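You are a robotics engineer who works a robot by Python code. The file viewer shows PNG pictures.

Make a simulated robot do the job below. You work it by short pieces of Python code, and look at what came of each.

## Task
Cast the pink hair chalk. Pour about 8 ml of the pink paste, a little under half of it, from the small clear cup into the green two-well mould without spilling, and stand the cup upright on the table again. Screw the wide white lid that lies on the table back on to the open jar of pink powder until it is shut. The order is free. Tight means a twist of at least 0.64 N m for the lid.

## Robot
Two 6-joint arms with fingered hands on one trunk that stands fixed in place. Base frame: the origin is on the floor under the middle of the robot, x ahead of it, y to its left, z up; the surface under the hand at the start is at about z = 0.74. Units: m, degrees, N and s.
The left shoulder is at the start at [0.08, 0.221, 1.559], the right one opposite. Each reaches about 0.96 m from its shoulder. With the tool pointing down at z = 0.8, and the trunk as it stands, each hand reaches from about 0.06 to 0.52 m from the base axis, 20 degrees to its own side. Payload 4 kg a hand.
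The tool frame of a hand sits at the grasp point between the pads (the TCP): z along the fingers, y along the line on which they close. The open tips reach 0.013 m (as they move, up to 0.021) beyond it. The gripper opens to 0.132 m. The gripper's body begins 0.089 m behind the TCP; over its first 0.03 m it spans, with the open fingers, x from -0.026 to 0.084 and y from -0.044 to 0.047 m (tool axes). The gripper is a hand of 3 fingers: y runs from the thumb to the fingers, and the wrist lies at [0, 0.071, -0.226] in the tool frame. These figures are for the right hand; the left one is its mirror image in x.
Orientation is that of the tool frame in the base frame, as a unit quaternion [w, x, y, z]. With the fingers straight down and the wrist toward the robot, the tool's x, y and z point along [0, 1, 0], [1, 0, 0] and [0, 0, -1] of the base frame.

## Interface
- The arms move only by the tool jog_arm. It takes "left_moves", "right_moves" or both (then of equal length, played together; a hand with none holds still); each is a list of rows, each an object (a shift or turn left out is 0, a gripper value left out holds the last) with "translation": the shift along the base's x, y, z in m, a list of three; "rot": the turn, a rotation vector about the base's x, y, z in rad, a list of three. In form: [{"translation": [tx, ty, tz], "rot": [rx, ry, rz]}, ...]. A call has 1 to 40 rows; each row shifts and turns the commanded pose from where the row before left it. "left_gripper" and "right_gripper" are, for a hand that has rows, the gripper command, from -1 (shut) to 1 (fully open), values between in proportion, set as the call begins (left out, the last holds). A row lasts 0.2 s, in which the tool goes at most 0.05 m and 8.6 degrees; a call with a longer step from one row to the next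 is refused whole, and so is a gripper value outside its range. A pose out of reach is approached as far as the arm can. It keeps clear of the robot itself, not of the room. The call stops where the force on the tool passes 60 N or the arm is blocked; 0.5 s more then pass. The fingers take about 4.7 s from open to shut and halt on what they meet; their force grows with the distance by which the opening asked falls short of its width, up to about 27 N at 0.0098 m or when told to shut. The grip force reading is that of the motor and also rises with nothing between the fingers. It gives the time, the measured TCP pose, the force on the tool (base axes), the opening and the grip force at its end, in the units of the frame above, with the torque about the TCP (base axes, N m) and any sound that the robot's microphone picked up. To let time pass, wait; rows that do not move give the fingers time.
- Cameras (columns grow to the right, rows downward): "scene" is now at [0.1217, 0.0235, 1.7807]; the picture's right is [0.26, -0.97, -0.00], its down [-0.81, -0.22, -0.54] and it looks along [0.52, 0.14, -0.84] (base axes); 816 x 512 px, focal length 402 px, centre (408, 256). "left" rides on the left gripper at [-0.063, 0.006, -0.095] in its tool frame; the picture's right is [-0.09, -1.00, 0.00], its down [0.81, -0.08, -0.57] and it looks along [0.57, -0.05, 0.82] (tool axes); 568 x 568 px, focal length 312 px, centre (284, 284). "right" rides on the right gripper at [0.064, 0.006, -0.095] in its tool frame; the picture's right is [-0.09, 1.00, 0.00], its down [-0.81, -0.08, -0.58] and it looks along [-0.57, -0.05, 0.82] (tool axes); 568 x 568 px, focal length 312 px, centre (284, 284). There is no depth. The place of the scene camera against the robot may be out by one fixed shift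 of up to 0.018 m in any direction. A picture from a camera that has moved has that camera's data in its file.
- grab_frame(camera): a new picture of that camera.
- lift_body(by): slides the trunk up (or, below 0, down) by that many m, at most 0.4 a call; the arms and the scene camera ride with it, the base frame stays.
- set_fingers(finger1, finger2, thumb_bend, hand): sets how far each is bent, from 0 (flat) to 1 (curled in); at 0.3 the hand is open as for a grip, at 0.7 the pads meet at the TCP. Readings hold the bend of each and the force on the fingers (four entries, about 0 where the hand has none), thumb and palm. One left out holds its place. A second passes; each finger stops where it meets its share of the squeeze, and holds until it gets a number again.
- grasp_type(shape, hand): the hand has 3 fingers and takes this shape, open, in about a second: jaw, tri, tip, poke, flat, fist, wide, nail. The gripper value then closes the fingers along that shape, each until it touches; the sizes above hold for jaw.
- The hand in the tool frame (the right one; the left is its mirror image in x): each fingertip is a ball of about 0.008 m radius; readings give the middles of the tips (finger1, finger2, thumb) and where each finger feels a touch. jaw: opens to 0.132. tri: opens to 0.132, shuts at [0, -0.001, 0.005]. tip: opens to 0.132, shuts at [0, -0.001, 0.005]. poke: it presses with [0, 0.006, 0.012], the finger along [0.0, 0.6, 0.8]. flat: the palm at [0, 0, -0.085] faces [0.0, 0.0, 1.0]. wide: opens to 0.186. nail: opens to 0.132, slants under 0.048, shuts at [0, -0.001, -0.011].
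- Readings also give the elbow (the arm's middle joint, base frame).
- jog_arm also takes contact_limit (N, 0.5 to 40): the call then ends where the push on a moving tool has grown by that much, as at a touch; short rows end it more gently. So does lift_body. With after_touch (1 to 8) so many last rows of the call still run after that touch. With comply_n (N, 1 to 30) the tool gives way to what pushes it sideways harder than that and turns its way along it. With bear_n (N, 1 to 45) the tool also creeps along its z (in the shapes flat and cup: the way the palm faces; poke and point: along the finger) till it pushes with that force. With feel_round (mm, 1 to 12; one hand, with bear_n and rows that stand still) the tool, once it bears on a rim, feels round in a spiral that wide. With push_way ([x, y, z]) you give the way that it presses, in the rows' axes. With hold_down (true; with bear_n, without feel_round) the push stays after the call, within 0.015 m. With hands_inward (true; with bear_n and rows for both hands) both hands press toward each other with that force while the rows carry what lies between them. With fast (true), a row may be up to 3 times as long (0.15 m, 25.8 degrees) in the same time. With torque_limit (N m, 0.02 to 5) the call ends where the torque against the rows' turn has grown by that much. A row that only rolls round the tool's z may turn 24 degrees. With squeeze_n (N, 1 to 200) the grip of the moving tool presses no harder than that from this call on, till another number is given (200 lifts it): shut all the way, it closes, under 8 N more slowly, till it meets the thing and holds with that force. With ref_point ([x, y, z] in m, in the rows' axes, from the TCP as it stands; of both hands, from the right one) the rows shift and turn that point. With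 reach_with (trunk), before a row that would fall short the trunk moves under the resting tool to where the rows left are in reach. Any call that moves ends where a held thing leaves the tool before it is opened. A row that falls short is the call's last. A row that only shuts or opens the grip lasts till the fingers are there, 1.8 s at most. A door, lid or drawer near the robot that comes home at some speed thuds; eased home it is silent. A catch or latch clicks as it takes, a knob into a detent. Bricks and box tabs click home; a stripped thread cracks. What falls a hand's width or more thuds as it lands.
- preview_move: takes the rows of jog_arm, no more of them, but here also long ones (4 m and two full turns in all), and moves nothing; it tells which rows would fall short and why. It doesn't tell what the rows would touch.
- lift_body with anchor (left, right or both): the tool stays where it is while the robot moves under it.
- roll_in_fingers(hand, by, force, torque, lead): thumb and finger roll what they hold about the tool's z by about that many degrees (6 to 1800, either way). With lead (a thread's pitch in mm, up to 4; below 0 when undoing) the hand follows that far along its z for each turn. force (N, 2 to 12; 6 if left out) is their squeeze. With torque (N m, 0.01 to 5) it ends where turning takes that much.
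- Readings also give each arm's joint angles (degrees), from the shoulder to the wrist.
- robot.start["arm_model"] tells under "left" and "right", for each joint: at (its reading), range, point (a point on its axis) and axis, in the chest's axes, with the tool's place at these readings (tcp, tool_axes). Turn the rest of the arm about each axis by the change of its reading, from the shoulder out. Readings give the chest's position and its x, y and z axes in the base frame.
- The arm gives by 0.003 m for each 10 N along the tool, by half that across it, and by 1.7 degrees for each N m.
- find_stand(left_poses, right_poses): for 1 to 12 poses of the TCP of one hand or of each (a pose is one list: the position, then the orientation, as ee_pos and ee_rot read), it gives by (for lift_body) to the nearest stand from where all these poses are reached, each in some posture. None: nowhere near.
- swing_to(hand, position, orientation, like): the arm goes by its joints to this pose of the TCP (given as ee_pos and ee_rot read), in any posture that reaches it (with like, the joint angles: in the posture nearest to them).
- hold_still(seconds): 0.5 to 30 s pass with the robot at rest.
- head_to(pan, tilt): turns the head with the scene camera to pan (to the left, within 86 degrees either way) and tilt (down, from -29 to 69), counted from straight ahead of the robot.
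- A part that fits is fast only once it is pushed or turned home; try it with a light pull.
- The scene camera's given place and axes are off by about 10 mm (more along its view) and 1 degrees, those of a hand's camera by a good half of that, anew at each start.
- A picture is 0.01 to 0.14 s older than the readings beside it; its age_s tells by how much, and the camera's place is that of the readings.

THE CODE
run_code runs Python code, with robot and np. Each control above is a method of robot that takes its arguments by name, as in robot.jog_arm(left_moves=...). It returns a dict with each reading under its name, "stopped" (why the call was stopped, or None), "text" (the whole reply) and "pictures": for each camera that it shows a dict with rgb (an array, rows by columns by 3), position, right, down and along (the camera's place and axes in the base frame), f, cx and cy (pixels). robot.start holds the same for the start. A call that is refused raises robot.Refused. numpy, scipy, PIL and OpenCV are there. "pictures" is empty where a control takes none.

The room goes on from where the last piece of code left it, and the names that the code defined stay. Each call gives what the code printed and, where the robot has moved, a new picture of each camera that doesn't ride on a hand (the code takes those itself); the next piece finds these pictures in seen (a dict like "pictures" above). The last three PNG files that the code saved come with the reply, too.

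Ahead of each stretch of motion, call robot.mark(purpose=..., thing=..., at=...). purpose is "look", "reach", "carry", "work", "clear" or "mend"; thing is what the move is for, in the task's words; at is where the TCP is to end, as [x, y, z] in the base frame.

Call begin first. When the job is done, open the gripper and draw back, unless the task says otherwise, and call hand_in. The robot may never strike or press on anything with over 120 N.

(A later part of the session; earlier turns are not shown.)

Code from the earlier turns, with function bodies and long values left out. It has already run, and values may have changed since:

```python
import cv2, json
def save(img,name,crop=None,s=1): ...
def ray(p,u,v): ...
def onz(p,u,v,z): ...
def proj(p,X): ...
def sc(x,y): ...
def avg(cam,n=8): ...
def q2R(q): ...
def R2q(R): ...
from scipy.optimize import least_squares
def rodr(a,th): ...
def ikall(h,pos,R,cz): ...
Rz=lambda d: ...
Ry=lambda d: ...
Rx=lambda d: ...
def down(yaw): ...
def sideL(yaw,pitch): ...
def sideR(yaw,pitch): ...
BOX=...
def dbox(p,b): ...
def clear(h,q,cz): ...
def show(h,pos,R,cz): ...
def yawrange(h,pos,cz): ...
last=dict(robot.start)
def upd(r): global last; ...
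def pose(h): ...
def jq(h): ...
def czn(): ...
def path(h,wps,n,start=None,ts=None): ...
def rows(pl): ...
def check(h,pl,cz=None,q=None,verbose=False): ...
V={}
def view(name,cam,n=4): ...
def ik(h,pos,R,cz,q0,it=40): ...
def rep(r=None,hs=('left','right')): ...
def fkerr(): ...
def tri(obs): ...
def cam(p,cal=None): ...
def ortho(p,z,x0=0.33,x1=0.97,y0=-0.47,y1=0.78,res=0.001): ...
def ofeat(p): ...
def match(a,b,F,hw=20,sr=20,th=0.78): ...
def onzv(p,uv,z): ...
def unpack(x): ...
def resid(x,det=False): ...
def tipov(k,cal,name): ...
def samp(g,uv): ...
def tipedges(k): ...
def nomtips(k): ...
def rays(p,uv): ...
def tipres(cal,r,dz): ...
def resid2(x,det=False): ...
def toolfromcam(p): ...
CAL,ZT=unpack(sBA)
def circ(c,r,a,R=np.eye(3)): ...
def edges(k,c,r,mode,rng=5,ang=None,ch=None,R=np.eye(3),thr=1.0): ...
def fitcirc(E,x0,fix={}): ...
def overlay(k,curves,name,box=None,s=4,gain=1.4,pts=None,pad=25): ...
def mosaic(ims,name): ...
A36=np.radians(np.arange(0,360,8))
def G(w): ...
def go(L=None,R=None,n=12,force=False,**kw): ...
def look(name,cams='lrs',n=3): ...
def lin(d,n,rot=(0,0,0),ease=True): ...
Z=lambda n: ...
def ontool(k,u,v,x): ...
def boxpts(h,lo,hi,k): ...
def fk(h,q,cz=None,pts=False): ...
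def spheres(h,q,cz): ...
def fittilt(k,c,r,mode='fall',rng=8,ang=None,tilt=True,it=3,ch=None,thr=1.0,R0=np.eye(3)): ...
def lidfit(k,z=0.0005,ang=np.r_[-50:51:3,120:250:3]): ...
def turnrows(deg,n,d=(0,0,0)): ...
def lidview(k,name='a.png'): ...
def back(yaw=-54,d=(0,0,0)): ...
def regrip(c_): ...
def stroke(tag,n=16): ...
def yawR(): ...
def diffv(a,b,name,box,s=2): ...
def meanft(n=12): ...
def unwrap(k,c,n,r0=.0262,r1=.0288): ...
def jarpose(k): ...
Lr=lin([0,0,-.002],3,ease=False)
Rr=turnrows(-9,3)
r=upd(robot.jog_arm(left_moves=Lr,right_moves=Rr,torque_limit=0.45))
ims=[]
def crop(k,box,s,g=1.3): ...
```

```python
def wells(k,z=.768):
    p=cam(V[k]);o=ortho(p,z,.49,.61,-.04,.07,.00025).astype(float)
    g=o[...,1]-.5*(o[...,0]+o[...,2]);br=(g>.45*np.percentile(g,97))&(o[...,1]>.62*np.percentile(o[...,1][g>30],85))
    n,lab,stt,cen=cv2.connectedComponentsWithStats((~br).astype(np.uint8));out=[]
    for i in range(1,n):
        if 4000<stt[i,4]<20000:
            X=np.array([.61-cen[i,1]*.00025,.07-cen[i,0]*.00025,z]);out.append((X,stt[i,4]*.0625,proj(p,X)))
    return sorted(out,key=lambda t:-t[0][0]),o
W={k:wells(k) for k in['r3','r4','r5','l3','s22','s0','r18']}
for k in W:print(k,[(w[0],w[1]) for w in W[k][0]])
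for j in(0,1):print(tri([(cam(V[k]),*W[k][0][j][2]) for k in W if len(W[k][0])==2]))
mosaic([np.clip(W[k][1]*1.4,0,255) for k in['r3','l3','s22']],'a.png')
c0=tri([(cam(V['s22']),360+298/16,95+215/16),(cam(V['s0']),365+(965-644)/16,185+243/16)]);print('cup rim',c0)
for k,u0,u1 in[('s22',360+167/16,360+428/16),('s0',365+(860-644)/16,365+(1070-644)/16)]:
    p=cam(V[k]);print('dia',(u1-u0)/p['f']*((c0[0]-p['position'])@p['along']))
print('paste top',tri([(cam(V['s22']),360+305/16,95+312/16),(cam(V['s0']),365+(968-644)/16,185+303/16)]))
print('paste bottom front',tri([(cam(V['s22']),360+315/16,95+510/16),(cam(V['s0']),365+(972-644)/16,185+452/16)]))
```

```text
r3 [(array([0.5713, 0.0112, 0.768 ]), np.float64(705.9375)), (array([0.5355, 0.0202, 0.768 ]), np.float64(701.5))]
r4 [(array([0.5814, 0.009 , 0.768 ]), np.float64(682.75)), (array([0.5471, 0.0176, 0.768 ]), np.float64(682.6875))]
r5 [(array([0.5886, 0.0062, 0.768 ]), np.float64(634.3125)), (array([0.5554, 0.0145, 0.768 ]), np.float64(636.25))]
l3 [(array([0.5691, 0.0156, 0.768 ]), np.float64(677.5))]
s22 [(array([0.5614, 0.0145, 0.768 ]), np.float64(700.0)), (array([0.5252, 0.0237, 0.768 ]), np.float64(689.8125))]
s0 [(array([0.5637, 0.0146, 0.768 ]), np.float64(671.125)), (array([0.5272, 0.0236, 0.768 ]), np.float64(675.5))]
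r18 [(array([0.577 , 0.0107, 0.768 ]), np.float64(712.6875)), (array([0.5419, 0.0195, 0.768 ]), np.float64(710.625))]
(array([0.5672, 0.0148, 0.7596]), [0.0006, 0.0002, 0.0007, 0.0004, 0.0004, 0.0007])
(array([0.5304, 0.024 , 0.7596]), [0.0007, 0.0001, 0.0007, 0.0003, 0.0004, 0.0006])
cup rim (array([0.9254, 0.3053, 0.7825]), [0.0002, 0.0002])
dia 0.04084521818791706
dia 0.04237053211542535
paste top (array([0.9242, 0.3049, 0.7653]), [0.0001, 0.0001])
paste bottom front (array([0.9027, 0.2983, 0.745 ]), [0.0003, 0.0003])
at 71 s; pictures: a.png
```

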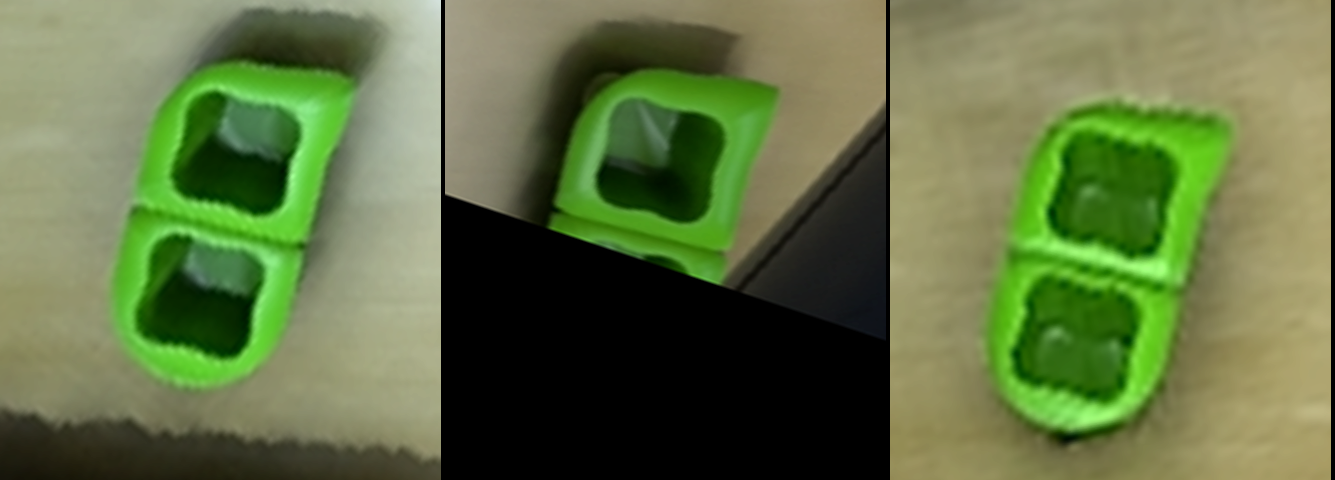

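```python
robot.mark(purpose='clear',thing='wide white lid',at=[0.70,-0.155,0.85])
r=upd(robot.jog_arm(right_moves=lin([0,0,.006],2,rot=(0,0,np.radians(2)))+Z(3),left_moves=lin([0,0,.0008],2)+Z(3),right_gripper=G(0.078)));rep(r)
assert last['right_grip_width']>.066
go(R=[((0.714,-0.036,0.862),down(-144)),((0.708,-0.09,0.868),down(-142)),((0.70,-0.155,0.855),down(-140))],n=10)
look('23',n=4);lidview('l23');save(V['r23']['rgb'],'b.png',None,1.7)
```

```text
t 73.3 stopped None cz 1.2097
  left [0.711, -0.0269, 0.7714] [0.549, 0.402, 0.649, -0.341] F [-3.0, 1.7, 10.0] T [-0.07, 0.05, -0.08] w 0.0508 g 27.1 ff [12.8, 13.1, 0.0, 0.0, 27.5, 0.1] q [-1.7, 45.0, 0.0, 23.1, 78.6, -98.7, -17.3]
  right [0.7154, -0.0344, 0.8316] [0.002, 0.883, -0.47, 0.0] F [0.5, 0.2, 0.0] T [-0.01, -0.02, 0.01] w 0.078 g 0.0 ff [0.1, 0.1, 0.0, 0.0, 0.0, 0.0] q [-14.3, 39.6, 0.0, 76.0, 12.7, -77.7, 162.0]
   > left_mean force: [-2.66, 1.68, 9.12]
   > left_touch: [[-0.012, 0.0283, 0.0043], [0.0112, 0.0281, 0.0053], [0.0002, -0.0283, 0.0043]]
   > right_mean force: [0.15, 0.0, 0.02]
   > left joints allow a turn about the tool's z of: [170.0, 0.0]
   > right joints allow a turn about the tool's z of: [10.0, -100.0]
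right end q [ -2.  37.  86.  23. -89. 149.] maxerr 0.0002 max dq 3 clear (0.085, 'el', 'tray') step 0.026 0.9
t 75.7 stopped None cz 1.2097
  right [0.701, -0.1513, 0.8544] [-0.003, 0.906, -0.424, 0.0] F [0.0, 1.0, 0.5] T [0.01, 0.02, -0.01] w 0.078 g 0.0 ff [0.1, 0.0, 0.1, 0.0, 0.0, 0.0] q [-2.3, 36.4, 0.0, 85.8, 23.3, -88.4, 149.0]
   > left_touch: [[-0.0119, 0.0279, 0.0044], [0.0111, 0.028, 0.0056], [0.0, -0.0286, 0.0039]]
   > right joints allow a turn about the tool's z of: [20.0, -60.0]
  left tcp by cam [ 0.711  -0.0271  0.7701]
  right tcp by cam [ 0.6988 -0.1511  0.8546]
at 76 s; pictures: scene, a.png, b.png
```

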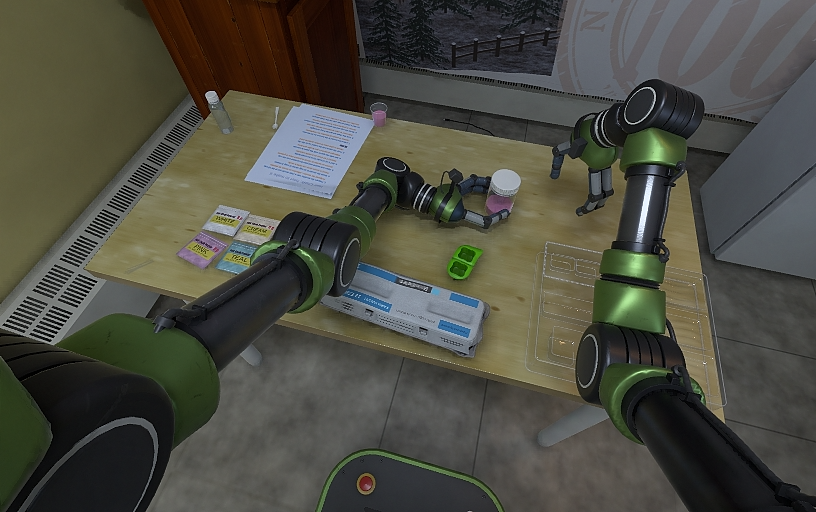

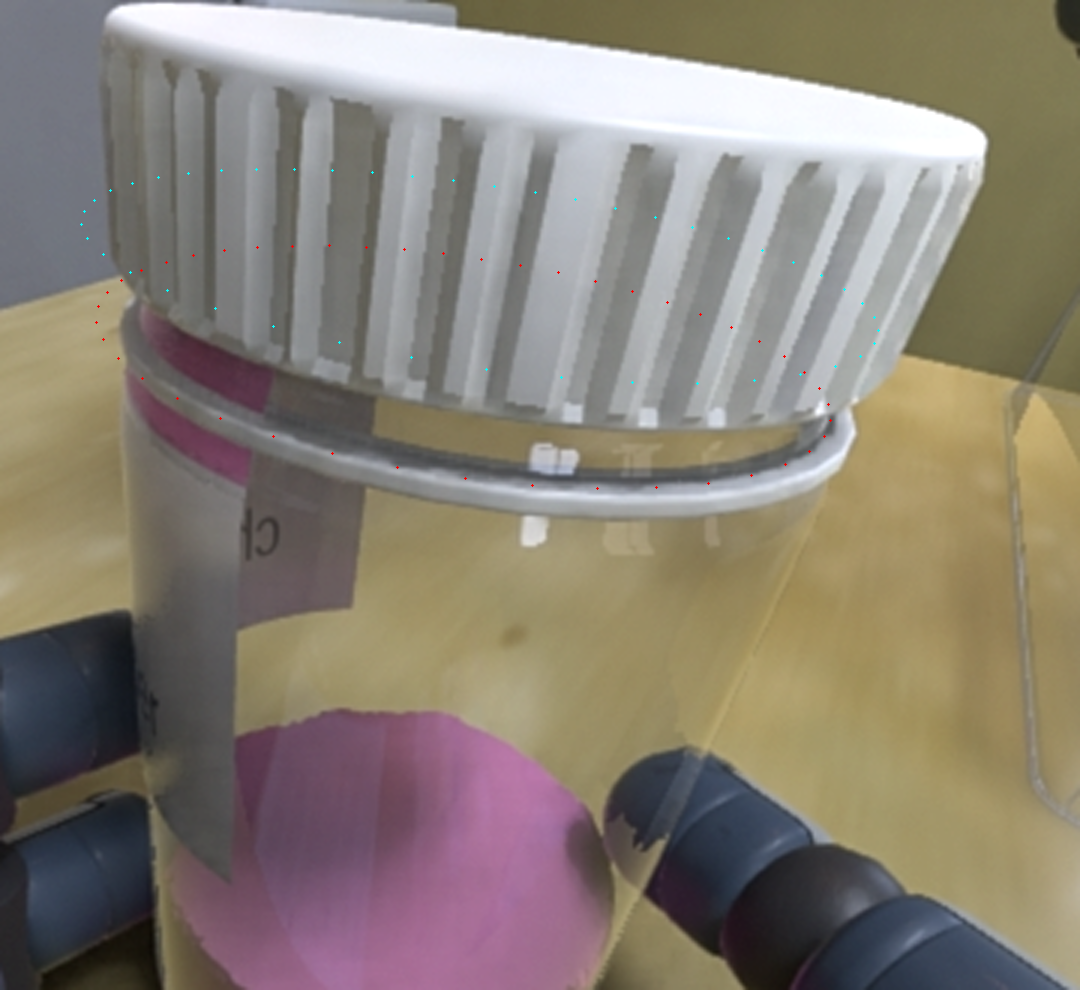

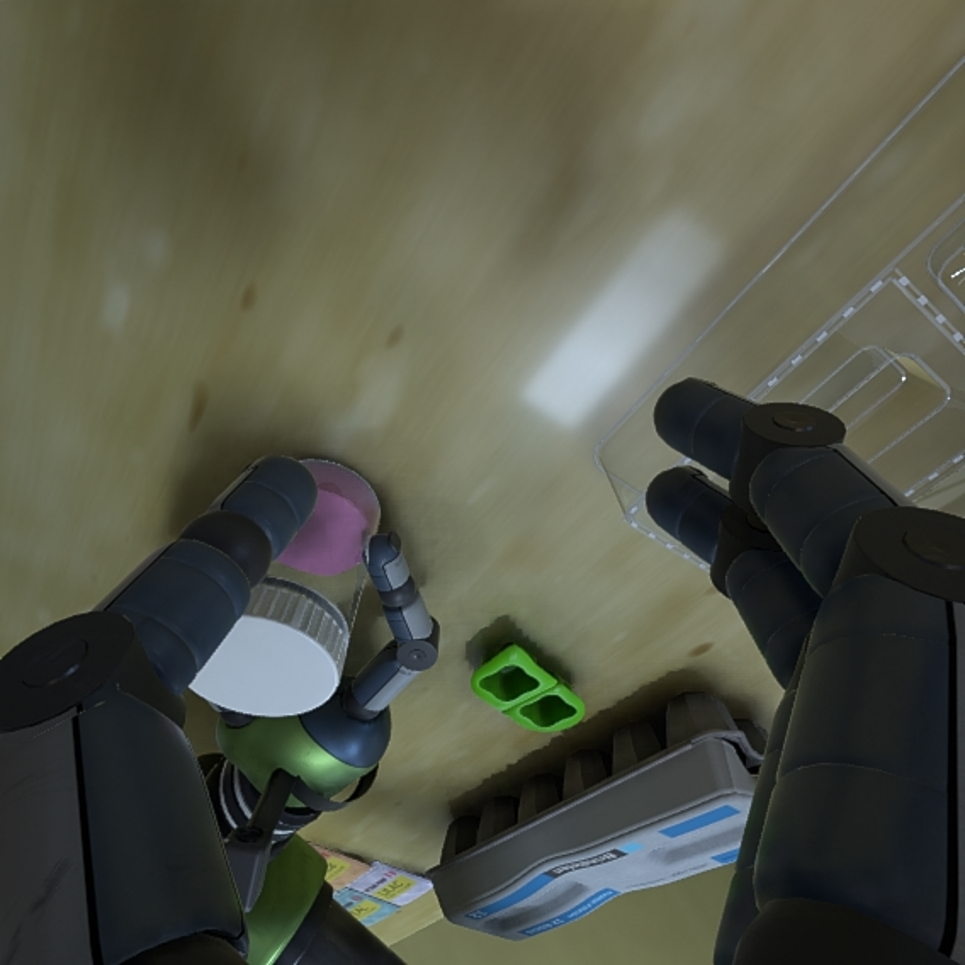

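```python
ims=[]
for k in['l21','l22','l23']:
    c=jarpose(k);print(k,c);ims.append(unwrap(k,c,np.array([0,0,1.])))
save(np.clip(np.vstack(ims)*1.5,0,255),'a.png')
diffv('l11','l23','b.png',(0,0,568,420))
x=np.r_[.712,-.029,.837,.0286]
for it in range(3): x,e=fitcirc({k:edges(k,x[:3],x[3],'fall',5,ang=np.r_[60:280:4] if k=='r23' else None) for k in['r23','s23']},x)
print(x,e)
overlay('r23',[circ(x[:3],x[3],A36),circ([*x[:2],ZT],.0265,A36)],'c.png',s=5)
```

```text
l21 [ 0.7106 -0.0266  0.8201]
l22 [ 0.7107 -0.0264  0.82  ]
l23 [ 0.7112 -0.0277  0.8193]
[ 0.7123 -0.0298  0.8366  0.0288] 0.48709298238182397
at 76 s; pictures: a.png, b.png, c.png
```

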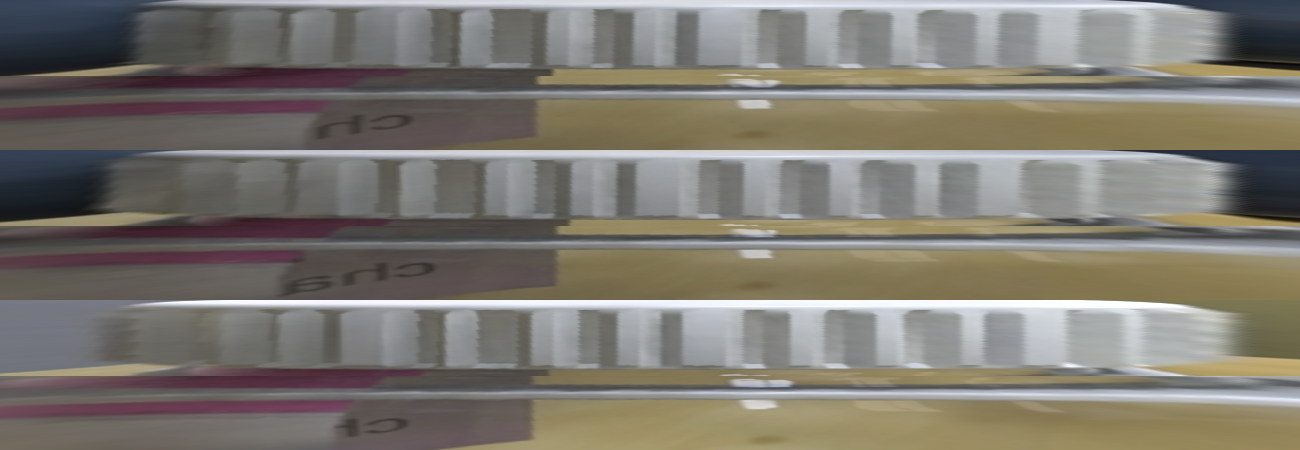

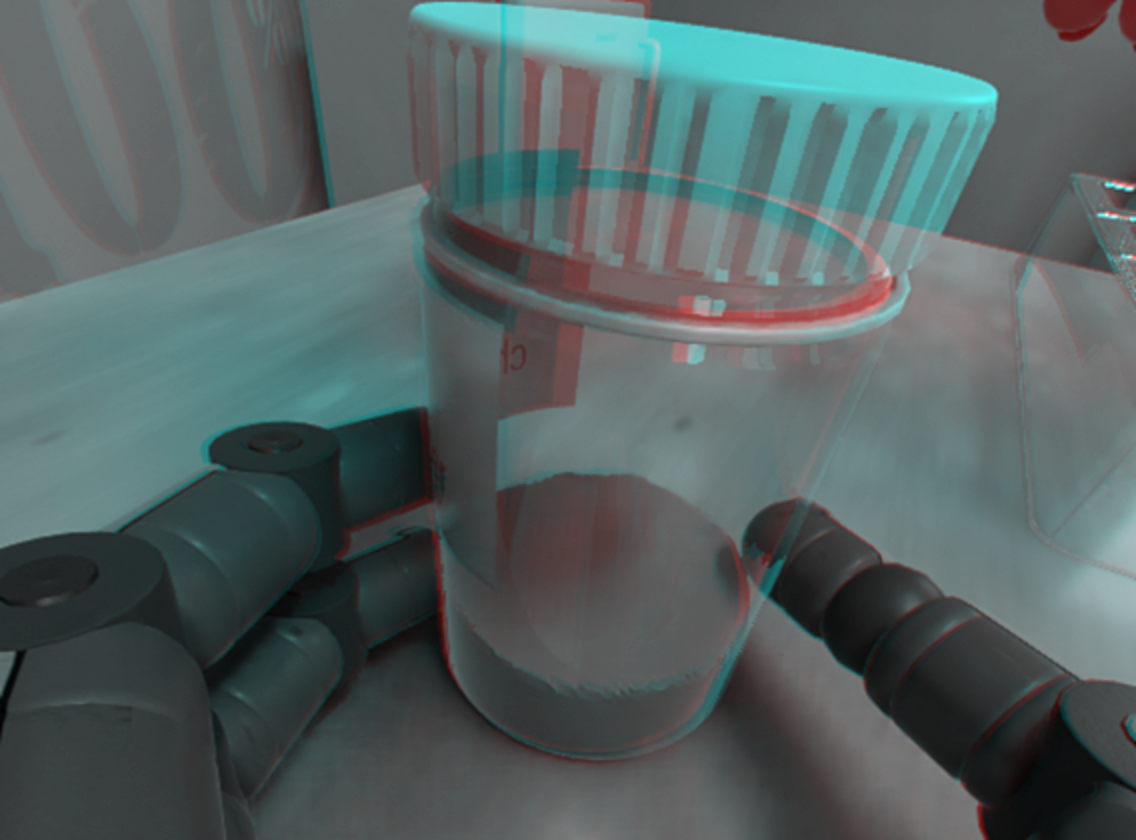

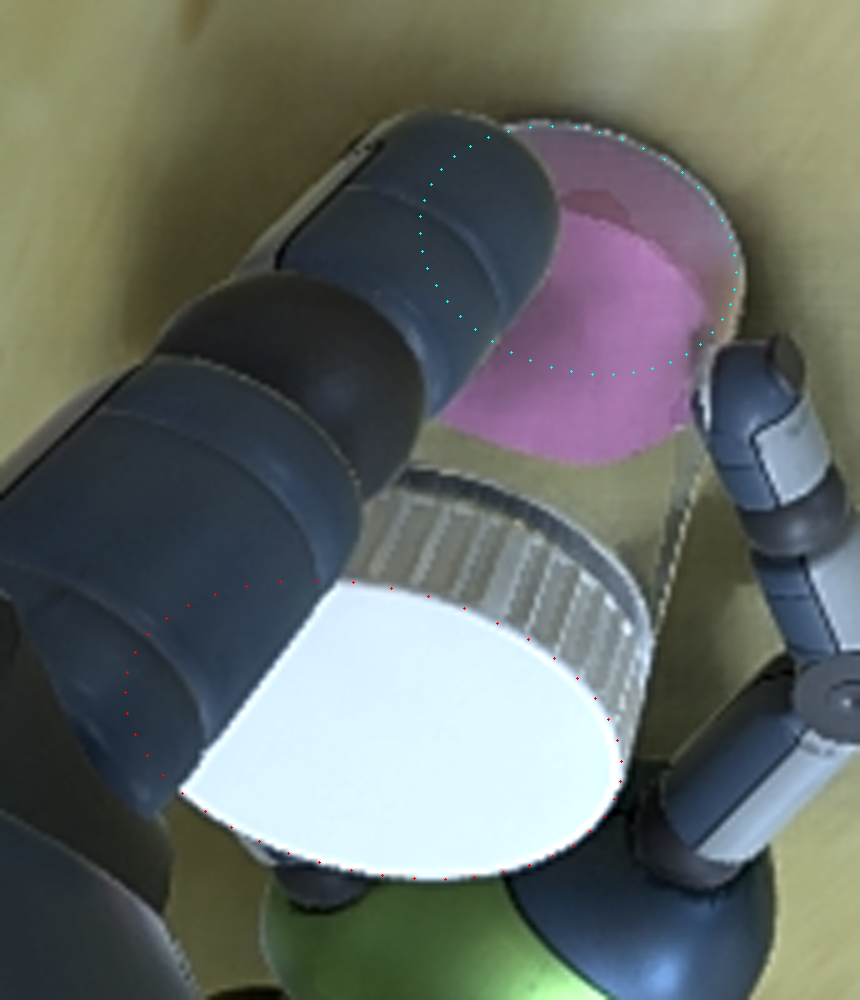

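```python
robot.mark(purpose='carry',thing='jar of pink powder',at=[0.871,-0.003,0.771])
go(L=[((0.721,-0.027,0.798),sideL(-60,10)),((0.795,-0.02,0.803),sideL(-35,10)),((0.864,-0.004,0.797),sideL(-8,10)),((0.871,-0.003,0.781),sideL(-5,10))],n=16)
r=upd(robot.jog_arm(left_moves=lin([0,0,-.013],9,ease=False),contact_limit=2.5));rep(r,['left'])
look('24','ls',n=3);save(V['l24']['rgb'],'a.png',None,1.6)
BOX['mould']=([.505,-.02,.74],[.595,.048,.761])
for cz in [1.21,1.19,1.17,1.15]:
    for pt in [15,22,30]:
        for yaw in [5,15,25]:
            R=sideL(yaw,pt);s=show('left',np.array([.9254,.3053,.764])-.004*R[:,2],R,cz)
            if s:print('cup',cz,pt,yaw,s[0])
```

```text
left end q [-13.  39.  37.  98. -32.  -8.] maxerr 0.0002 max dq 7 clear (0.016, 'wr', 'table') step 0.016 5.2
t 79.4 stopped None cz 1.2099
  left [0.8712, -0.0048, 0.7768] [0.638, 0.033, 0.768, -0.029] F [0.3, 0.2, -0.5] T [0.0, 0.01, 0.03] w 0.0507 g 27.2 ff [12.7, 14.0, 0.1, 0.1, 26.6, 0.1] q [-13.3, 39.5, 0.0, 35.8, 99.0, -32.4, -8.7]
   > left_touch: [[-0.0125, 0.028, 0.0045], [0.0114, 0.0273, 0.005], [0.0006, -0.0279, 0.004]]
   > left joints allow a turn about the tool's z of: [150.0, -20.0]
t 81.3 stopped stopped in row 7 (left hand): the force on the tool changed by as much as was asked; the commanded pose now lies on the row's line, as far along as the tool got cz 1.2099
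  left [0.8727, -0.006, 0.7718] [0.638, 0.033, 0.768, -0.029] F [0.6, 0.7, 0.0] T [-0.01, -0.02, 0.01] w 0.0507 g 27.4 ff [12.8, 13.8, 0.1, 0.0, 26.8, 0.1] q [-13.3, 41.0, 0.0, 31.8, 102.8, -32.8, -13.1]
   > left_touch: [[-0.0117, 0.0282, 0.0049], [0.0114, 0.0281, 0.0049], [-0.0005, -0.0281, 0.0036]]
   > left joints allow a turn about the tool's z of: [140.0, -20.0]
   > stopped in row 7 (left hand): the force on the tool changed by as much as was asked; the commanded pose now lies on the row's line, as far along as the tool got
  left tcp by cam [ 0.8717 -0.004   0.7712]
cup 1.21 22 15 ([9, 54, 13, 94, -34, -2], (0.035, 'palm', 'table'))
cup 1.21 22 25 ([5, 49, 23, 90, -22, 8], (0.034, 'palm', 'table'))
cup 1.21 30 15 ([9, 54, 19, 75, -36, 22], (0.054, 'palm', 'table'))
cup 1.21 30 25 ([6, 50, 26, 66, -25, 37], (0.047, 'palm', 'table'))
cup 1.19 15 15 ([9, 48, 25, 96, -34, -5], (0.029, 'palm', 'table'))
cup 1.19 15 25 ([5, 46, 28, 100, -21, -5], (0.022, 'palm', 'table'))
cup 1.19 22 15 ([9, 47, 31, 78, -35, 17], (0.037, 'palm', 'table'))
cup 1.19 22 25 ([5, 45, 34, 72, -23, 27], (0.032, 'palm', 'table'))
cup 1.19 30 15 ([9, 49, 32, 65, -39, 34], (0.051, 'palm', 'table'))
cup 1.19 30 25 ([6, 47, 35, 55, -28, 48], (0.046, 'palm', 'table'))
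cup 1.17 15 5 ([12, 51, 23, 90, -47, -3], (0.031, 'palm', 'table'))
cup 1.17 15 15 ([9, 44, 35, 86, -34, 7], (0.02, 'palm', 'table'))
cup 1.17 15 25 ([5, 43, 37, 84, -21, 12], (0.021, 'palm', 'table'))
cup 1.17 22 5 ([12, 50, 29, 78, -48, 14], (0.04, 'palm', 'table'))
cup 1.17 22 15 ([9, 45, 38, 71, -37, 26], (0.035, 'palm', 'table'))
cup 1.17 22 25 ([5, 44, 41, 62, -25, 38], (0.038, 'fa', 'carton'))
cup 1.17 30 5 ([12, 53, 28, 68, -51, 27], (0.053, 'palm', 'table'))
cup 1.17 30 15 ([9, 47, 38, 60, -41, 41], (0.043, 'palm', 'table'))
cup 1.17 30 25 ([6, 46, 41, 49, -31, 56], (0.05, 'palm', 'table'))
cup 1.15 15 5 ([12, 47, 33, 83, -48, 7], (0.02, 'palm', 'table'))
cup 1.15 15 15 ([9, 42, 42, 78, -35, 16], (0.017, 'el', 'carton'))
cup 1.15 15 25 ([5, 41, 43, 72, -22, 25], (0.001, 'fa', 'carton'))
cup 1.15 22 5 ([12, 48, 36, 73, -50, 21], (0.037, 'palm', 'table'))
cup 1.15 22 15 ([9, 44, 44, 66, -38, 33], (0.027, 'el', 'carton'))
cup 1.15 22 25 ([5, 43, 46, 54, -27, 47], (0.019, 'el', 'carton'))
cup 1.15 30 5 ([12, 51, 36, 64, -53, 33], (0.058, 'palm', 'table'))
cup 1.15 30 15 ([9, 46, 43, 56, -43, 46], (0.037, 'el', 'carton'))
cup 1.15 30 25 ([6, 45, 46, 44, -34, 61], (0.03, 'el', 'carton'))
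at 81 s; pictures: scene, a.png
```

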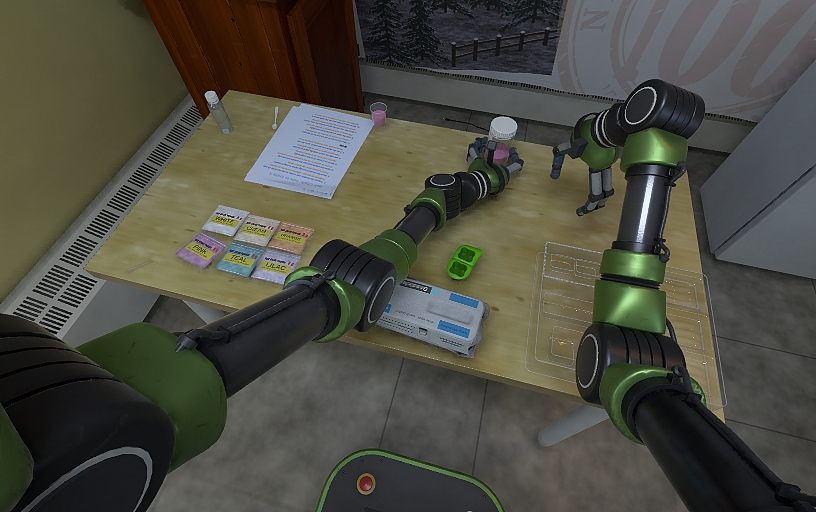

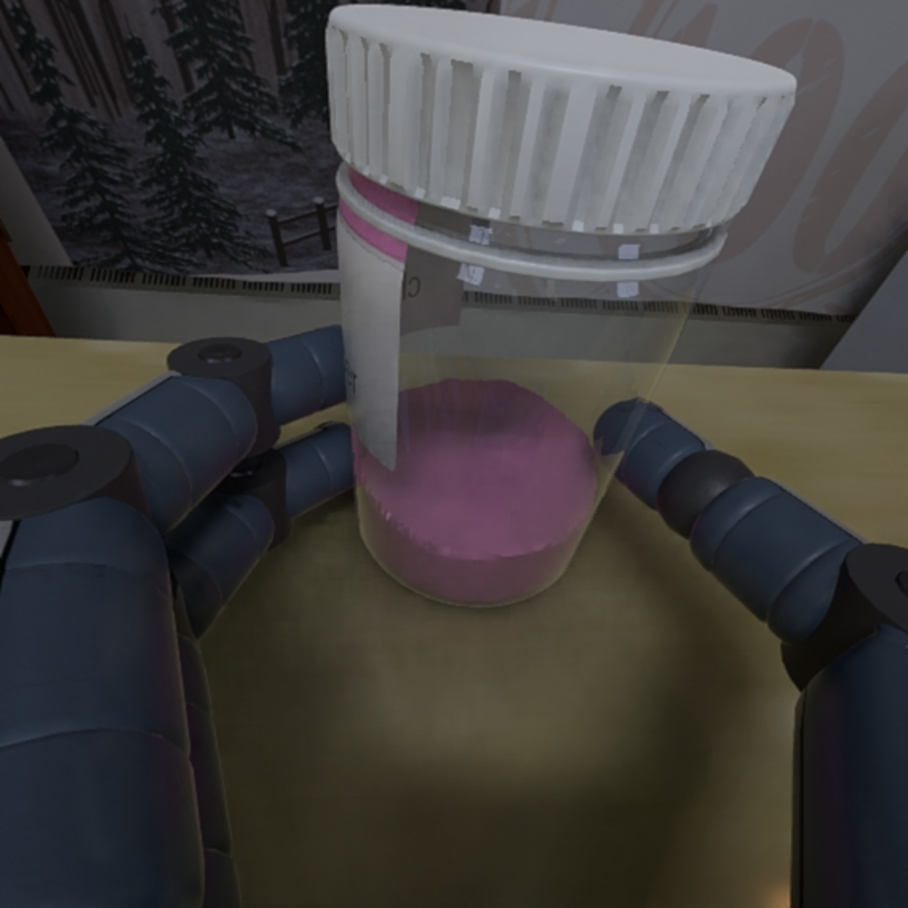

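```python
WF=np.array([.5672,.0148,.7596]);WN=np.array([.5304,.024,.7596])
def pourpose0(psi,p0,tilt,lip):
    R=sideL(psi,p0+tilt);lt=sideL(0,p0).T@np.array([.021+.004,0,.017]);return lip-R@lt,R
for cz in [1.21,1.3,1.38]:
  for p0 in [25]:
    for psi in [0,-14,-30,-45,-60,-80,-104]:
        o=[]
        for tilt,h in[(25,.05),(45,.02),(66,.015)]:
            p,R=pourpose0(psi,p0,tilt,WF+[0,0,h]);q,e=ik('left',p,R,cz,[-10,25,90,50,-90,70]);o.append((q.round().astype(int).tolist(),clear('left',q,cz)) if e<1e-3 else None)
        print(cz,p0,psi,o)
```

```text
1.21 25 0 [([-24, -2, 123, 24, -73, 102], (0.045, 'palm', 'carton')), ([-20, 9, 114, 31, -90, 112], (0.046, 'palm', 'carton')), ([-16, 21, 100, 40, -105, 123], (0.051, 'fa', 'carton'))]
1.21 25 -14 [([-16, -1, 122, 39, -82, 86], (0.045, 'palm', 'carton')), ([-16, 10, 112, 40, -99, 99], (0.047, 'palm', 'carton')), ([-15, 23, 97, 44, -112, 112], (0.05, 'el', 'carton'))]
1.21 25 -30 [([-9, 3, 117, 51, -96, 71], (0.045, 'palm', 'carton')), ([-12, 14, 108, 47, -109, 86], (0.048, 'palm', 'carton')), None]
1.21 25 -45 [([-5, 9, 110, 59, -109, 60], (0.045, 'palm', 'carton')), None, None]
1.21 25 -60 [None, None, None]
1.21 25 -80 [None, None, None]
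1.21 25 -104 [None, None, None]
1.3 25 0 [([-24, -6, 112, 27, -59, 94], (0.045, 'palm', 'carton')), ([-20, 4, 104, 32, -78, 104], (0.046, 'palm', 'carton')), ([-16, 17, 91, 38, -94, 114], (0.075, 'palm', 'carton'))]
1.3 25 -14 [([-16, -5, 111, 42, -70, 75], (0.045, 'palm', 'carton')), ([-16, 6, 102, 39, -87, 90], (0.047, 'palm', 'carton')), ([-15, 19, 87, 41, -102, 102], (0.075, 'palm', 'carton'))]
1.3 25 -30 [([-9, -1, 106, 51, -86, 60], (0.045, 'palm', 'carton')), ([-12, 9, 98, 45, -99, 75], (0.048, 'palm', 'carton')), ([-15, 22, 82, 42, -112, 89], (0.077, 'palm', 'carton'))]
1.3 25 -45 [([-5, 5, 100, 55, -101, 48], (0.045, 'palm', 'carton')), ([-10, 14, 92, 46, -110, 62], (0.052, 'palm', 'carton')), None]
1.3 25 -60 [([-2, 12, 90, 56, -114, 36], (0.051, 'palm', 'carton')), None, None]
1.3 25 -80 [None, None, None]
1.3 25 -104 [None, None, None]
1.38 25 0 [([-24, -7, 99, 32, -47, 86], (0.045, 'palm', 'carton')), ([-20, 3, 92, 34, -66, 97], (0.046, 'palm', 'carton')), ([-16, 16, 79, 39, -84, 106], (0.075, 'palm', 'carton'))]
1.38 25 -14 [([-16, -5, 98, 46, -61, 65], (0.045, 'palm', 'carton')), ([-16, 5, 90, 41, -77, 81], (0.047, 'palm', 'carton')), ([-15, 18, 75, 40, -92, 94], (0.075, 'palm', 'carton'))]
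1.38 25 -30 [([-9, -1, 94, 53, -78, 49], (0.045, 'palm', 'carton')), ([-12, 9, 85, 44, -90, 66], (0.048, 'palm', 'carton')), ([-15, 22, 70, 39, -102, 80], (0.077, 'palm', 'carton'))]
1.38 25 -45 [([-5, 5, 87, 54, -93, 37], (0.045, 'palm', 'carton')), ([-10, 13, 79, 43, -101, 53], (0.052, 'palm', 'carton')), ([-15, 26, 64, 36, -109, 67], (0.079, 'palm', 'carton'))]
1.38 25 -60 [([-2, 12, 77, 52, -106, 25], (0.051, 'palm', 'carton')), ([-9, 19, 71, 40, -110, 39], (0.059, 'palm', 'carton')), ([-16, 29, 58, 30, -115, 52], (0.082, 'palm', 'carton'))]
1.38 25 -80 [None, None, None]
1.38 25 -104 [([-5, 46, 20, 25, -115, -23], (0.099, 'palm', 'carton')), None, None]
at 81 s; pictures: none, as the robot has not moved
```

```python
robot.mark(purpose='clear',thing='jar of pink powder',at=[0.815,0.005,0.85])
r=upd(robot.jog_arm(left_moves=Z(1),left_gripper=G(0.08)));rep(r,['left'])
go(L=[((0.852,-0.004,0.803),sideL(-5,12)),((0.815,0.003,0.845),sideL(-3,17))],n=7)
robot.mark(purpose='reach',thing='small clear cup',at=[0.922,0.304,0.765])
go(L=[((0.825,0.14,0.86),sideL(12,21)),((0.885,0.286,0.805),sideL(26,23))],n=14,left_gripper=G(0.066))
look('25','ls',n=6);save(V['l25']['rgb'],'a.png',None,1.8)
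```

```text
t 82.6 stopped None cz 1.2099
  left [0.8725, -0.0061, 0.7717] [0.638, 0.032, 0.768, -0.029] F [-0.5, 0.0, -0.8] T [0.0, -0.01, 0.0] w 0.0793 g 0.0 ff [0.0, 0.0, 0.0, 0.1, 0.1, 0.1] q [-13.3, 40.9, 0.0, 32.1, 102.5, -32.8, -12.8]
   > left_mean force: [0.08, -0.03, 0.21]
   > right_mean force: [-0.14, -0.05, -0.27]
   > left joints allow a turn about the tool's z of: [140.0, -20.0]
left end q [-15.  25.  75.  52. -38.  49.] maxerr 0.0002 max dq 13 clear (0.02, 'fa', 'carton') step 0.018 1.7
t 84.6 stopped None cz 1.2099
  left [0.8138, 0.0052, 0.8436] [0.596, 0.023, 0.803, -0.012] F [-0.1, 0.8, 0.1] T [-0.01, 0.01, -0.01] w 0.0794 g 0.1 ff [0.0, 0.0, 0.0, 0.0, 0.0, 0.0] q [-14.5, 24.9, 0.0, 75.7, 52.1, -37.6, 47.8]
   > left joints allow a turn about the tool's z of: [280.0, -40.0]
left end q [  4.  34.  58.  45. -28.  58.] maxerr 0.0001 max dq 5 clear (0.028, 'fa', 'carton') step 0.028 3.2
t 88.9 stopped None cz 1.2093
  left [0.8847, 0.2858, 0.8052] [0.539, -0.19, 0.812, 0.122] F [-0.7, 0.0, -0.7] T [0.0, -0.01, -0.02] w 0.0658 g 0.0 ff [0.0, 0.0, 0.1, 0.1, 0.0, 0.1] q [3.7, 34.0, 0.0, 58.2, 45.1, -27.5, 57.7]
   > left joints allow a turn about the tool's z of: [160.0, -20.0]
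  left tcp by cam [0.8848 0.2866 0.8055]
at 89 s; pictures: scene, a.png
```

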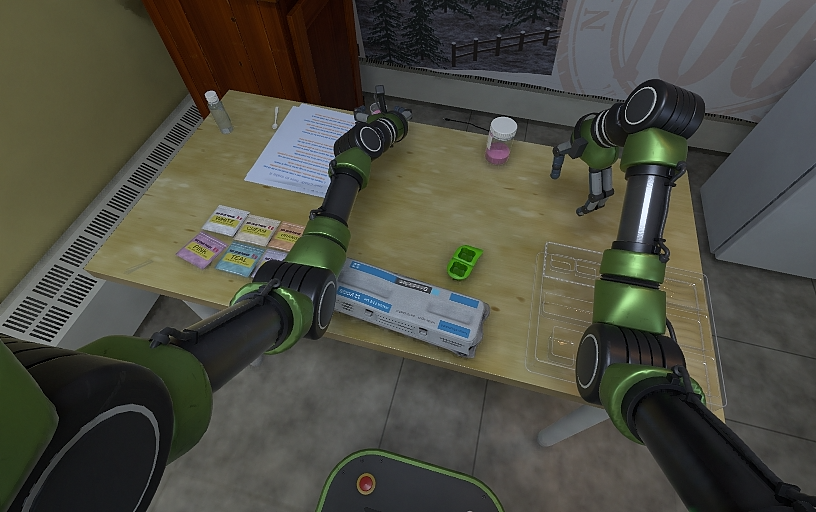

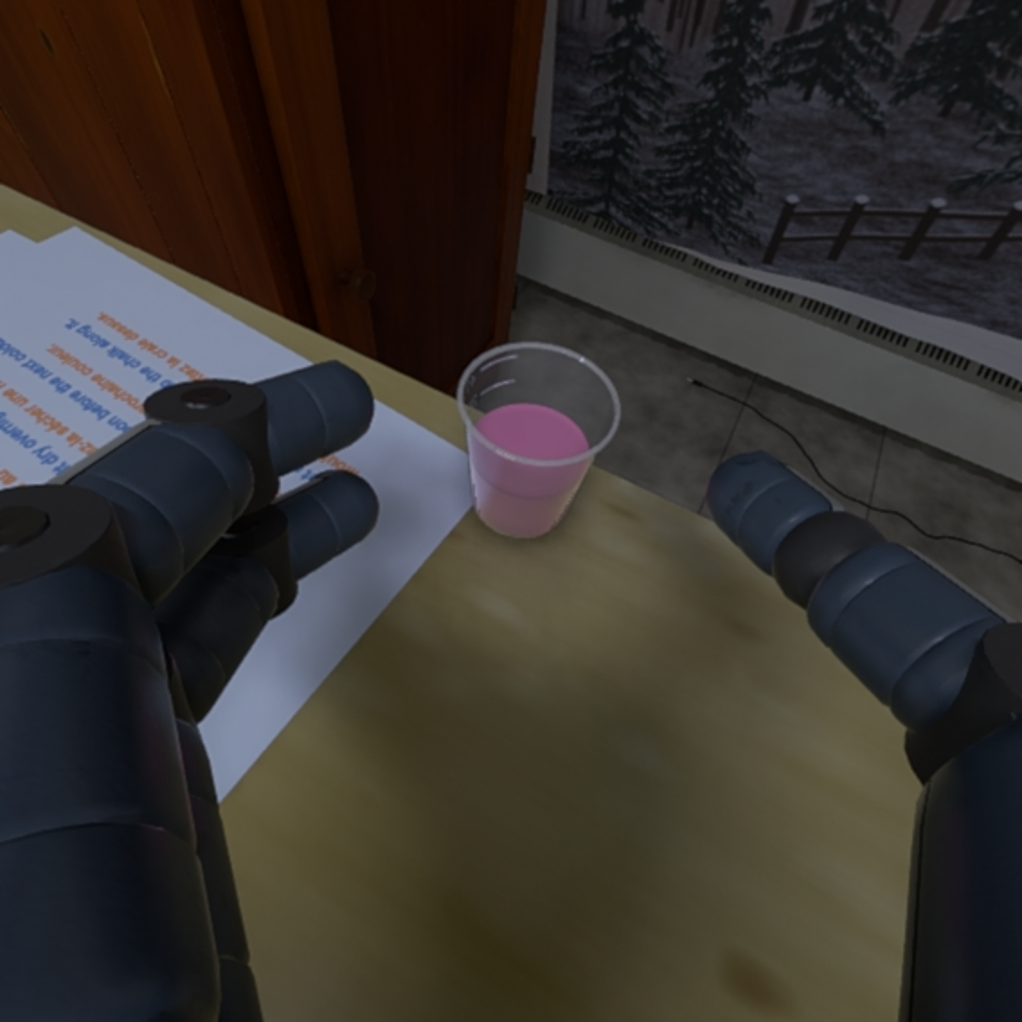

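```python
x=np.r_[.9254,.3053,.7825,.0208];grn=lambda im:im[...,1]
for it in range(4): x,e=fitcirc({k:edges(k,x[:3],x[3],'peak',8 if k=='l25' else 2,ch=grn,thr=.6) for k in['l25','s22','s0']},x)
print(x,e);CUP=x.copy()
pinkch=lambda im:im[...,0]-im[...,1]
p=cam(V['l25'])
overlay('l25',[circ(x[:3],x[3],A36),circ([*x[:2],.765],.0168,A36),circ([*x[:2],.742],.0135,A36)],'a.png',s=8,gain=1.7,pad=12)
```

```text
[0.9256 0.3048 0.7837 0.021 ] 0.613958344599985
at 89 s; pictures: a.png
```

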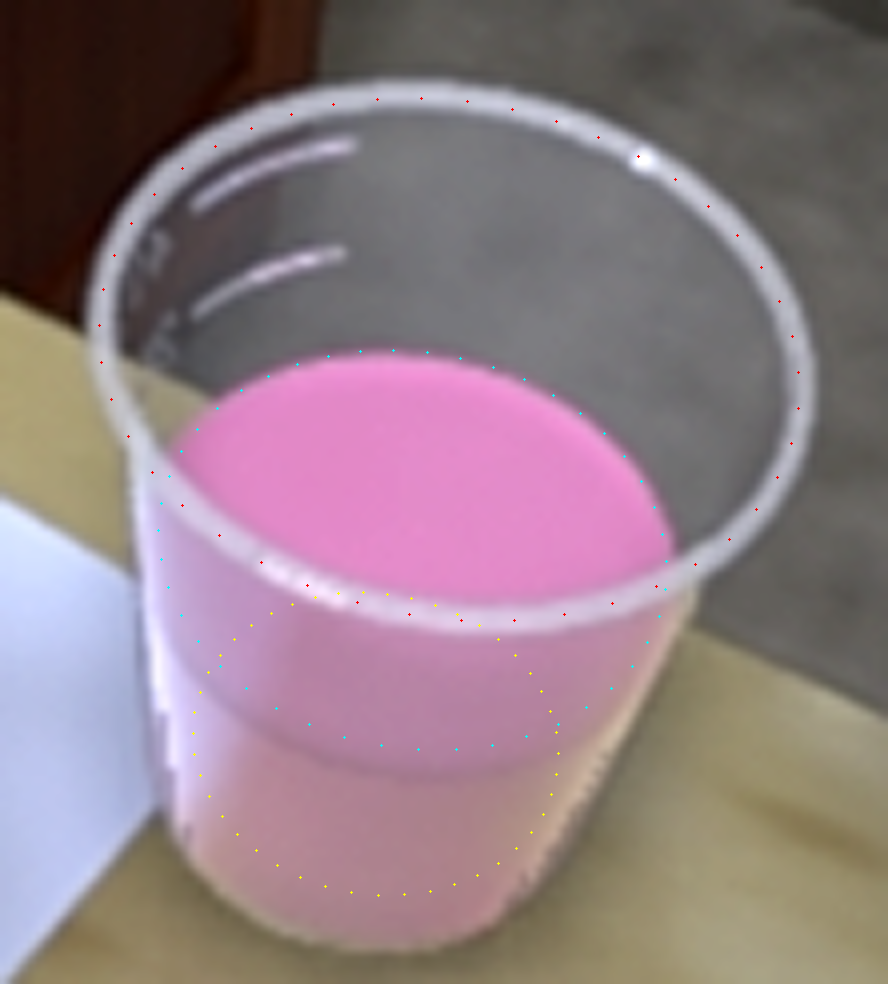

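```python
Rg=sideL(28,23);fw=np.r_[np.cos(np.radians(28)),np.sin(np.radians(28)),0]
TG=np.r_[CUP[:2],.7652]-.004*fw+.0008*Rg[:,1];off=pose('left')[0]-V['l25']['tp']
go(L=[(TG+off-.012*fw+[0,0,.009],sideL(27.5,23)),(TG+off,Rg)],n=9,left_gripper=G(0.056))
look('26','l',n=10)
x=CUP.copy()
for it in range(4): x,e=fitcirc({k:edges(k,x[:3],x[3],'peak',8,ch=grn,thr=.6) for k in['l26']},x,{3:.021})
p=V['l26'];print(x,e,'rel fw,y,z',(x[:3]-p['tp'])@fw,(x[:3]-p['tp'])@Rg[:,1],x[2]-p['tp'][2]);CUP2=x.copy()
for it in range(2): x,e=fitcirc({k:edges(k,x[:3],x[3],'peak',8,ch=grn,thr=.6) for k in['l26','l25']},x)
print(x,e);x=CUP2
overlay('l26',[circ(x[:3],x[3],A36),circ(x[:3]-[0,0,.02],.0175,A36),circ(x[:3]-[0,0,.043],.0152,A36)],'a.png',s=5,gain=1.7,pad=30)
```

```text
left end q [  4.  49.  24.  86. -18.  14.] maxerr 0.0002 max dq 8 clear (0.037, 'palm', 'table') step 0.009 0.3
t 91.3 stopped None cz 1.2093
  left [0.9226, 0.3017, 0.764] [0.535, -0.2, 0.81, 0.134] F [-0.6, -0.3, 1.0] T [0.0, -0.01, -0.01] w 0.0551 g 0.1 ff [0.0, 0.1, 0.0, 0.0, 0.0, 0.0] q [4.3, 50.7, 0.0, 20.6, 91.4, -17.9, 7.9]
   > left joints allow a turn about the tool's z of: [0.0, 0.0]
  left tcp by cam [0.9231 0.3028 0.764 ]
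[0.9241 0.3049 0.7838 0.021 ] 0.11293230666435201 rel fw,y,z 0.0018490645682435304 0.0013813341409792993 0.019771323204818336
[0.9195 0.3032 0.789  0.0194] 0.556797472833108
at 91 s; pictures: scene, a.png
```

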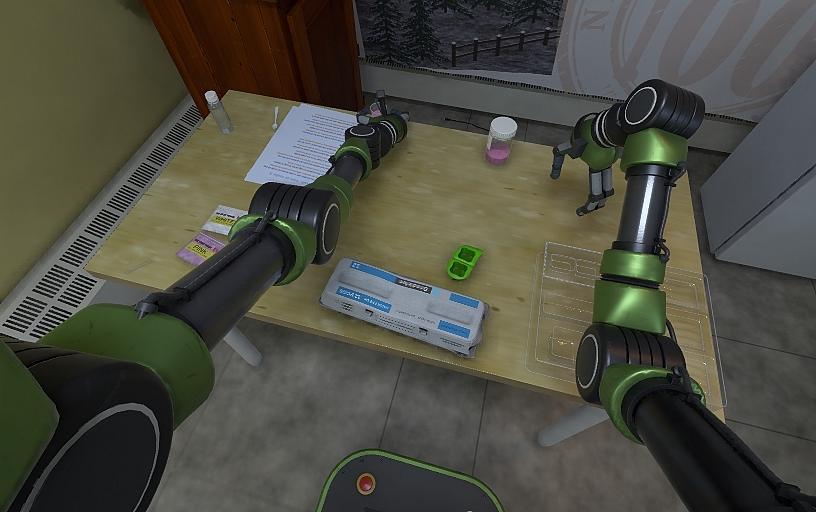

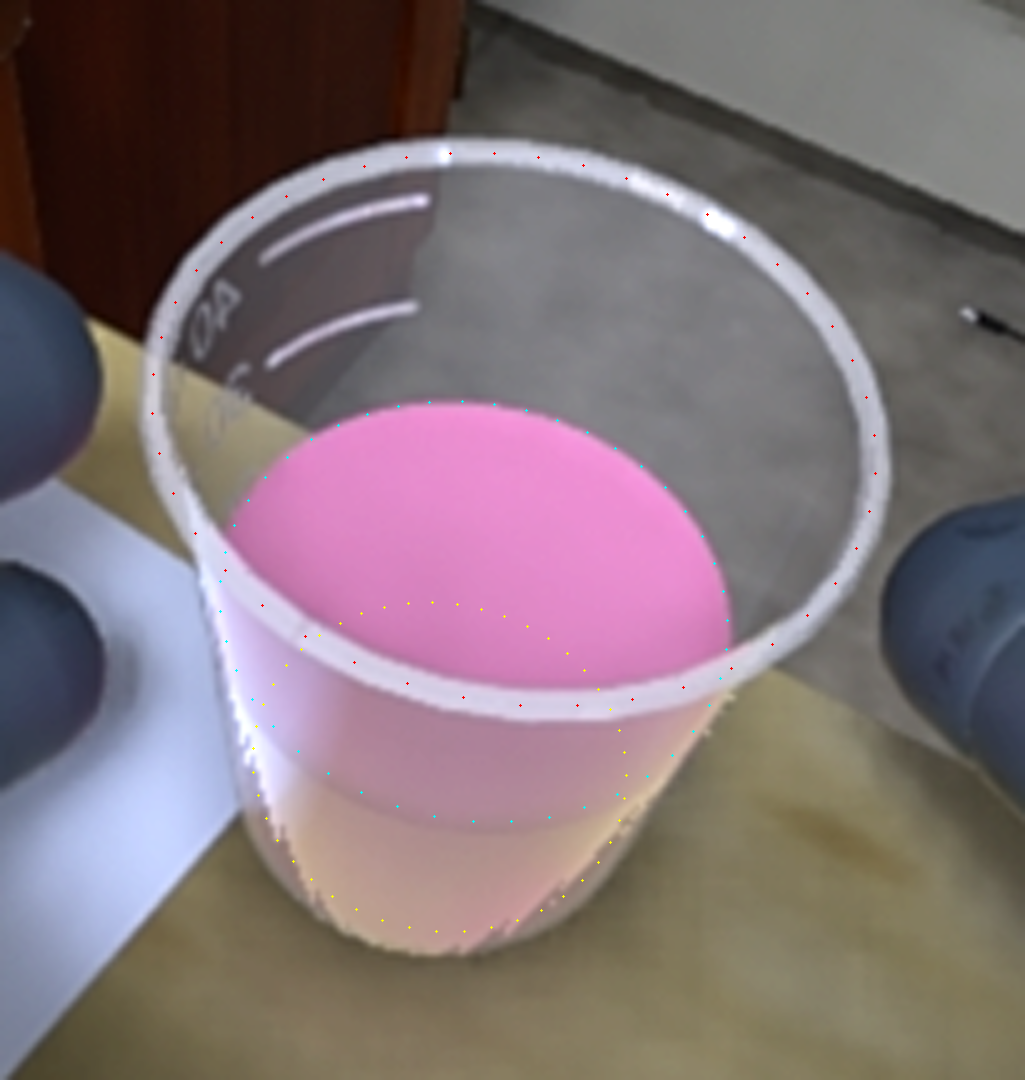

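```python
p=cam(V['l26']);U=np.vstack([proj(p,c) for c in [circ(x[:3],x[3],A36),circ(x[:3]-[0,0,.02],.0175,A36),circ(x[:3]-[0,0,.043],.0152,A36)]])
b0=np.array([int(U[:,0].min()-30),int(U[:,1].min()-30)]);px=lambda L:b0+np.array(L,float)/5
Erim=edges('l26',x[:3],x[3],'peak',8,ch=grn,thr=.6)
Ein=edges('l26',x[:3],.0202,'rise',4,ch=grn,thr=1,ang=np.arange(-60,110,5));Eout=edges('l26',x[:3],.0218,'fall',4,ch=grn,thr=1,ang=np.arange(-60,110,5))
Etop=np.vstack([edges('l26',x[:3]-[0,0,.0202],.0177,'fall',5,ch=pinkch,thr=.8,ang=np.arange(-45,95,5)),px([(300,762),(400,812),(500,832),(580,826)])])
Ebase=px([(250,828),(275,875),(320,922),(380,949),(450,955),(520,942),(580,905),(625,850)])
def f(v):
    o=[]
    for E,z,r_ in((Erim,v[2],v[3]),(Etop,v[4],v[5]),(Ebase,.7408,v[6])):o.append((np.linalg.norm(onzv(p,E,z)[:,:2]-v[:2],axis=1)-r_)/1e-4)
    return np.concatenate(o)
s=least_squares(f,np.r_[x,.7636,.0177,.0163],loss='soft_l1',x_scale=.001);print(s.x,np.abs(s.fun).mean());CF=s.x
for n_,E in(('in',Ein),('out',Eout)):print(n_,np.median(np.linalg.norm(onzv(p,E,CF[2])[:,:2]-CF[:2],axis=1)))
def onwall(E,rf):
    out=[]
    for e in E:
        zs=np.arange(.745,.79,.00005);X=np.array([onzv(p,e[None],z)[0] for z in zs]);d=np.linalg.norm(X[:,:2]-CF[:2],axis=1)-rf(zs);i=np.where((d[:-1]>0)&(d[1:]<=0))[0];out.append(zs[i[0]] if len(i) else np.nan)
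    return np.array(out)
for rt in(.0198,.0203,.0207):
    rf=lambda z:CF[6]+(rt-CF[6])*(z-.7408)/(CF[2]-.7408)
    a=onwall(px([(265,260),(340,217),(425,202)]),rf);b=onwall(px([(272,362),(340,322),(412,307)]),rf)
    print(rt,a,b,'vol between',np.pi*(rf((a+b).mean()/2)-.0005)**2*(a-b).mean()*1e6)
print('rel',(np.r_[CF[:2],0]-V['l26']['tp']*[1,1,0])@fw,(CF[:3]-V['l26']['tp'])@Rg[:,1])
overlay('l26',[circ(CF[:3],CF[3],A36),circ([*CF[:2],CF[4]],CF[5],A36),circ([*CF[:2],.7408],CF[6],A36)],'a.png',s=5,gain=1.7,pad=30)
```

```text
[0.9228 0.3045 0.7851 0.0206 0.7651 0.0175 0.016 ] 0.859338595195808
in 0.019574999313543263
out 0.02172814018786514
0.0198 [0.7822 0.7825 0.7822] [0.7737 0.774  0.7737] vol between 9.36473613441157
0.0203 [0.7817 0.7821 0.7818] [0.7732 0.7736 0.7733] vol between 9.689491842459729
0.0207 [0.7812 0.7817 0.7815] [0.7729 0.7732 0.773 ] vol between 9.952360540463436
rel 0.0005556714803767133 0.0016167755979700313
at 91 s; pictures: a.png
```

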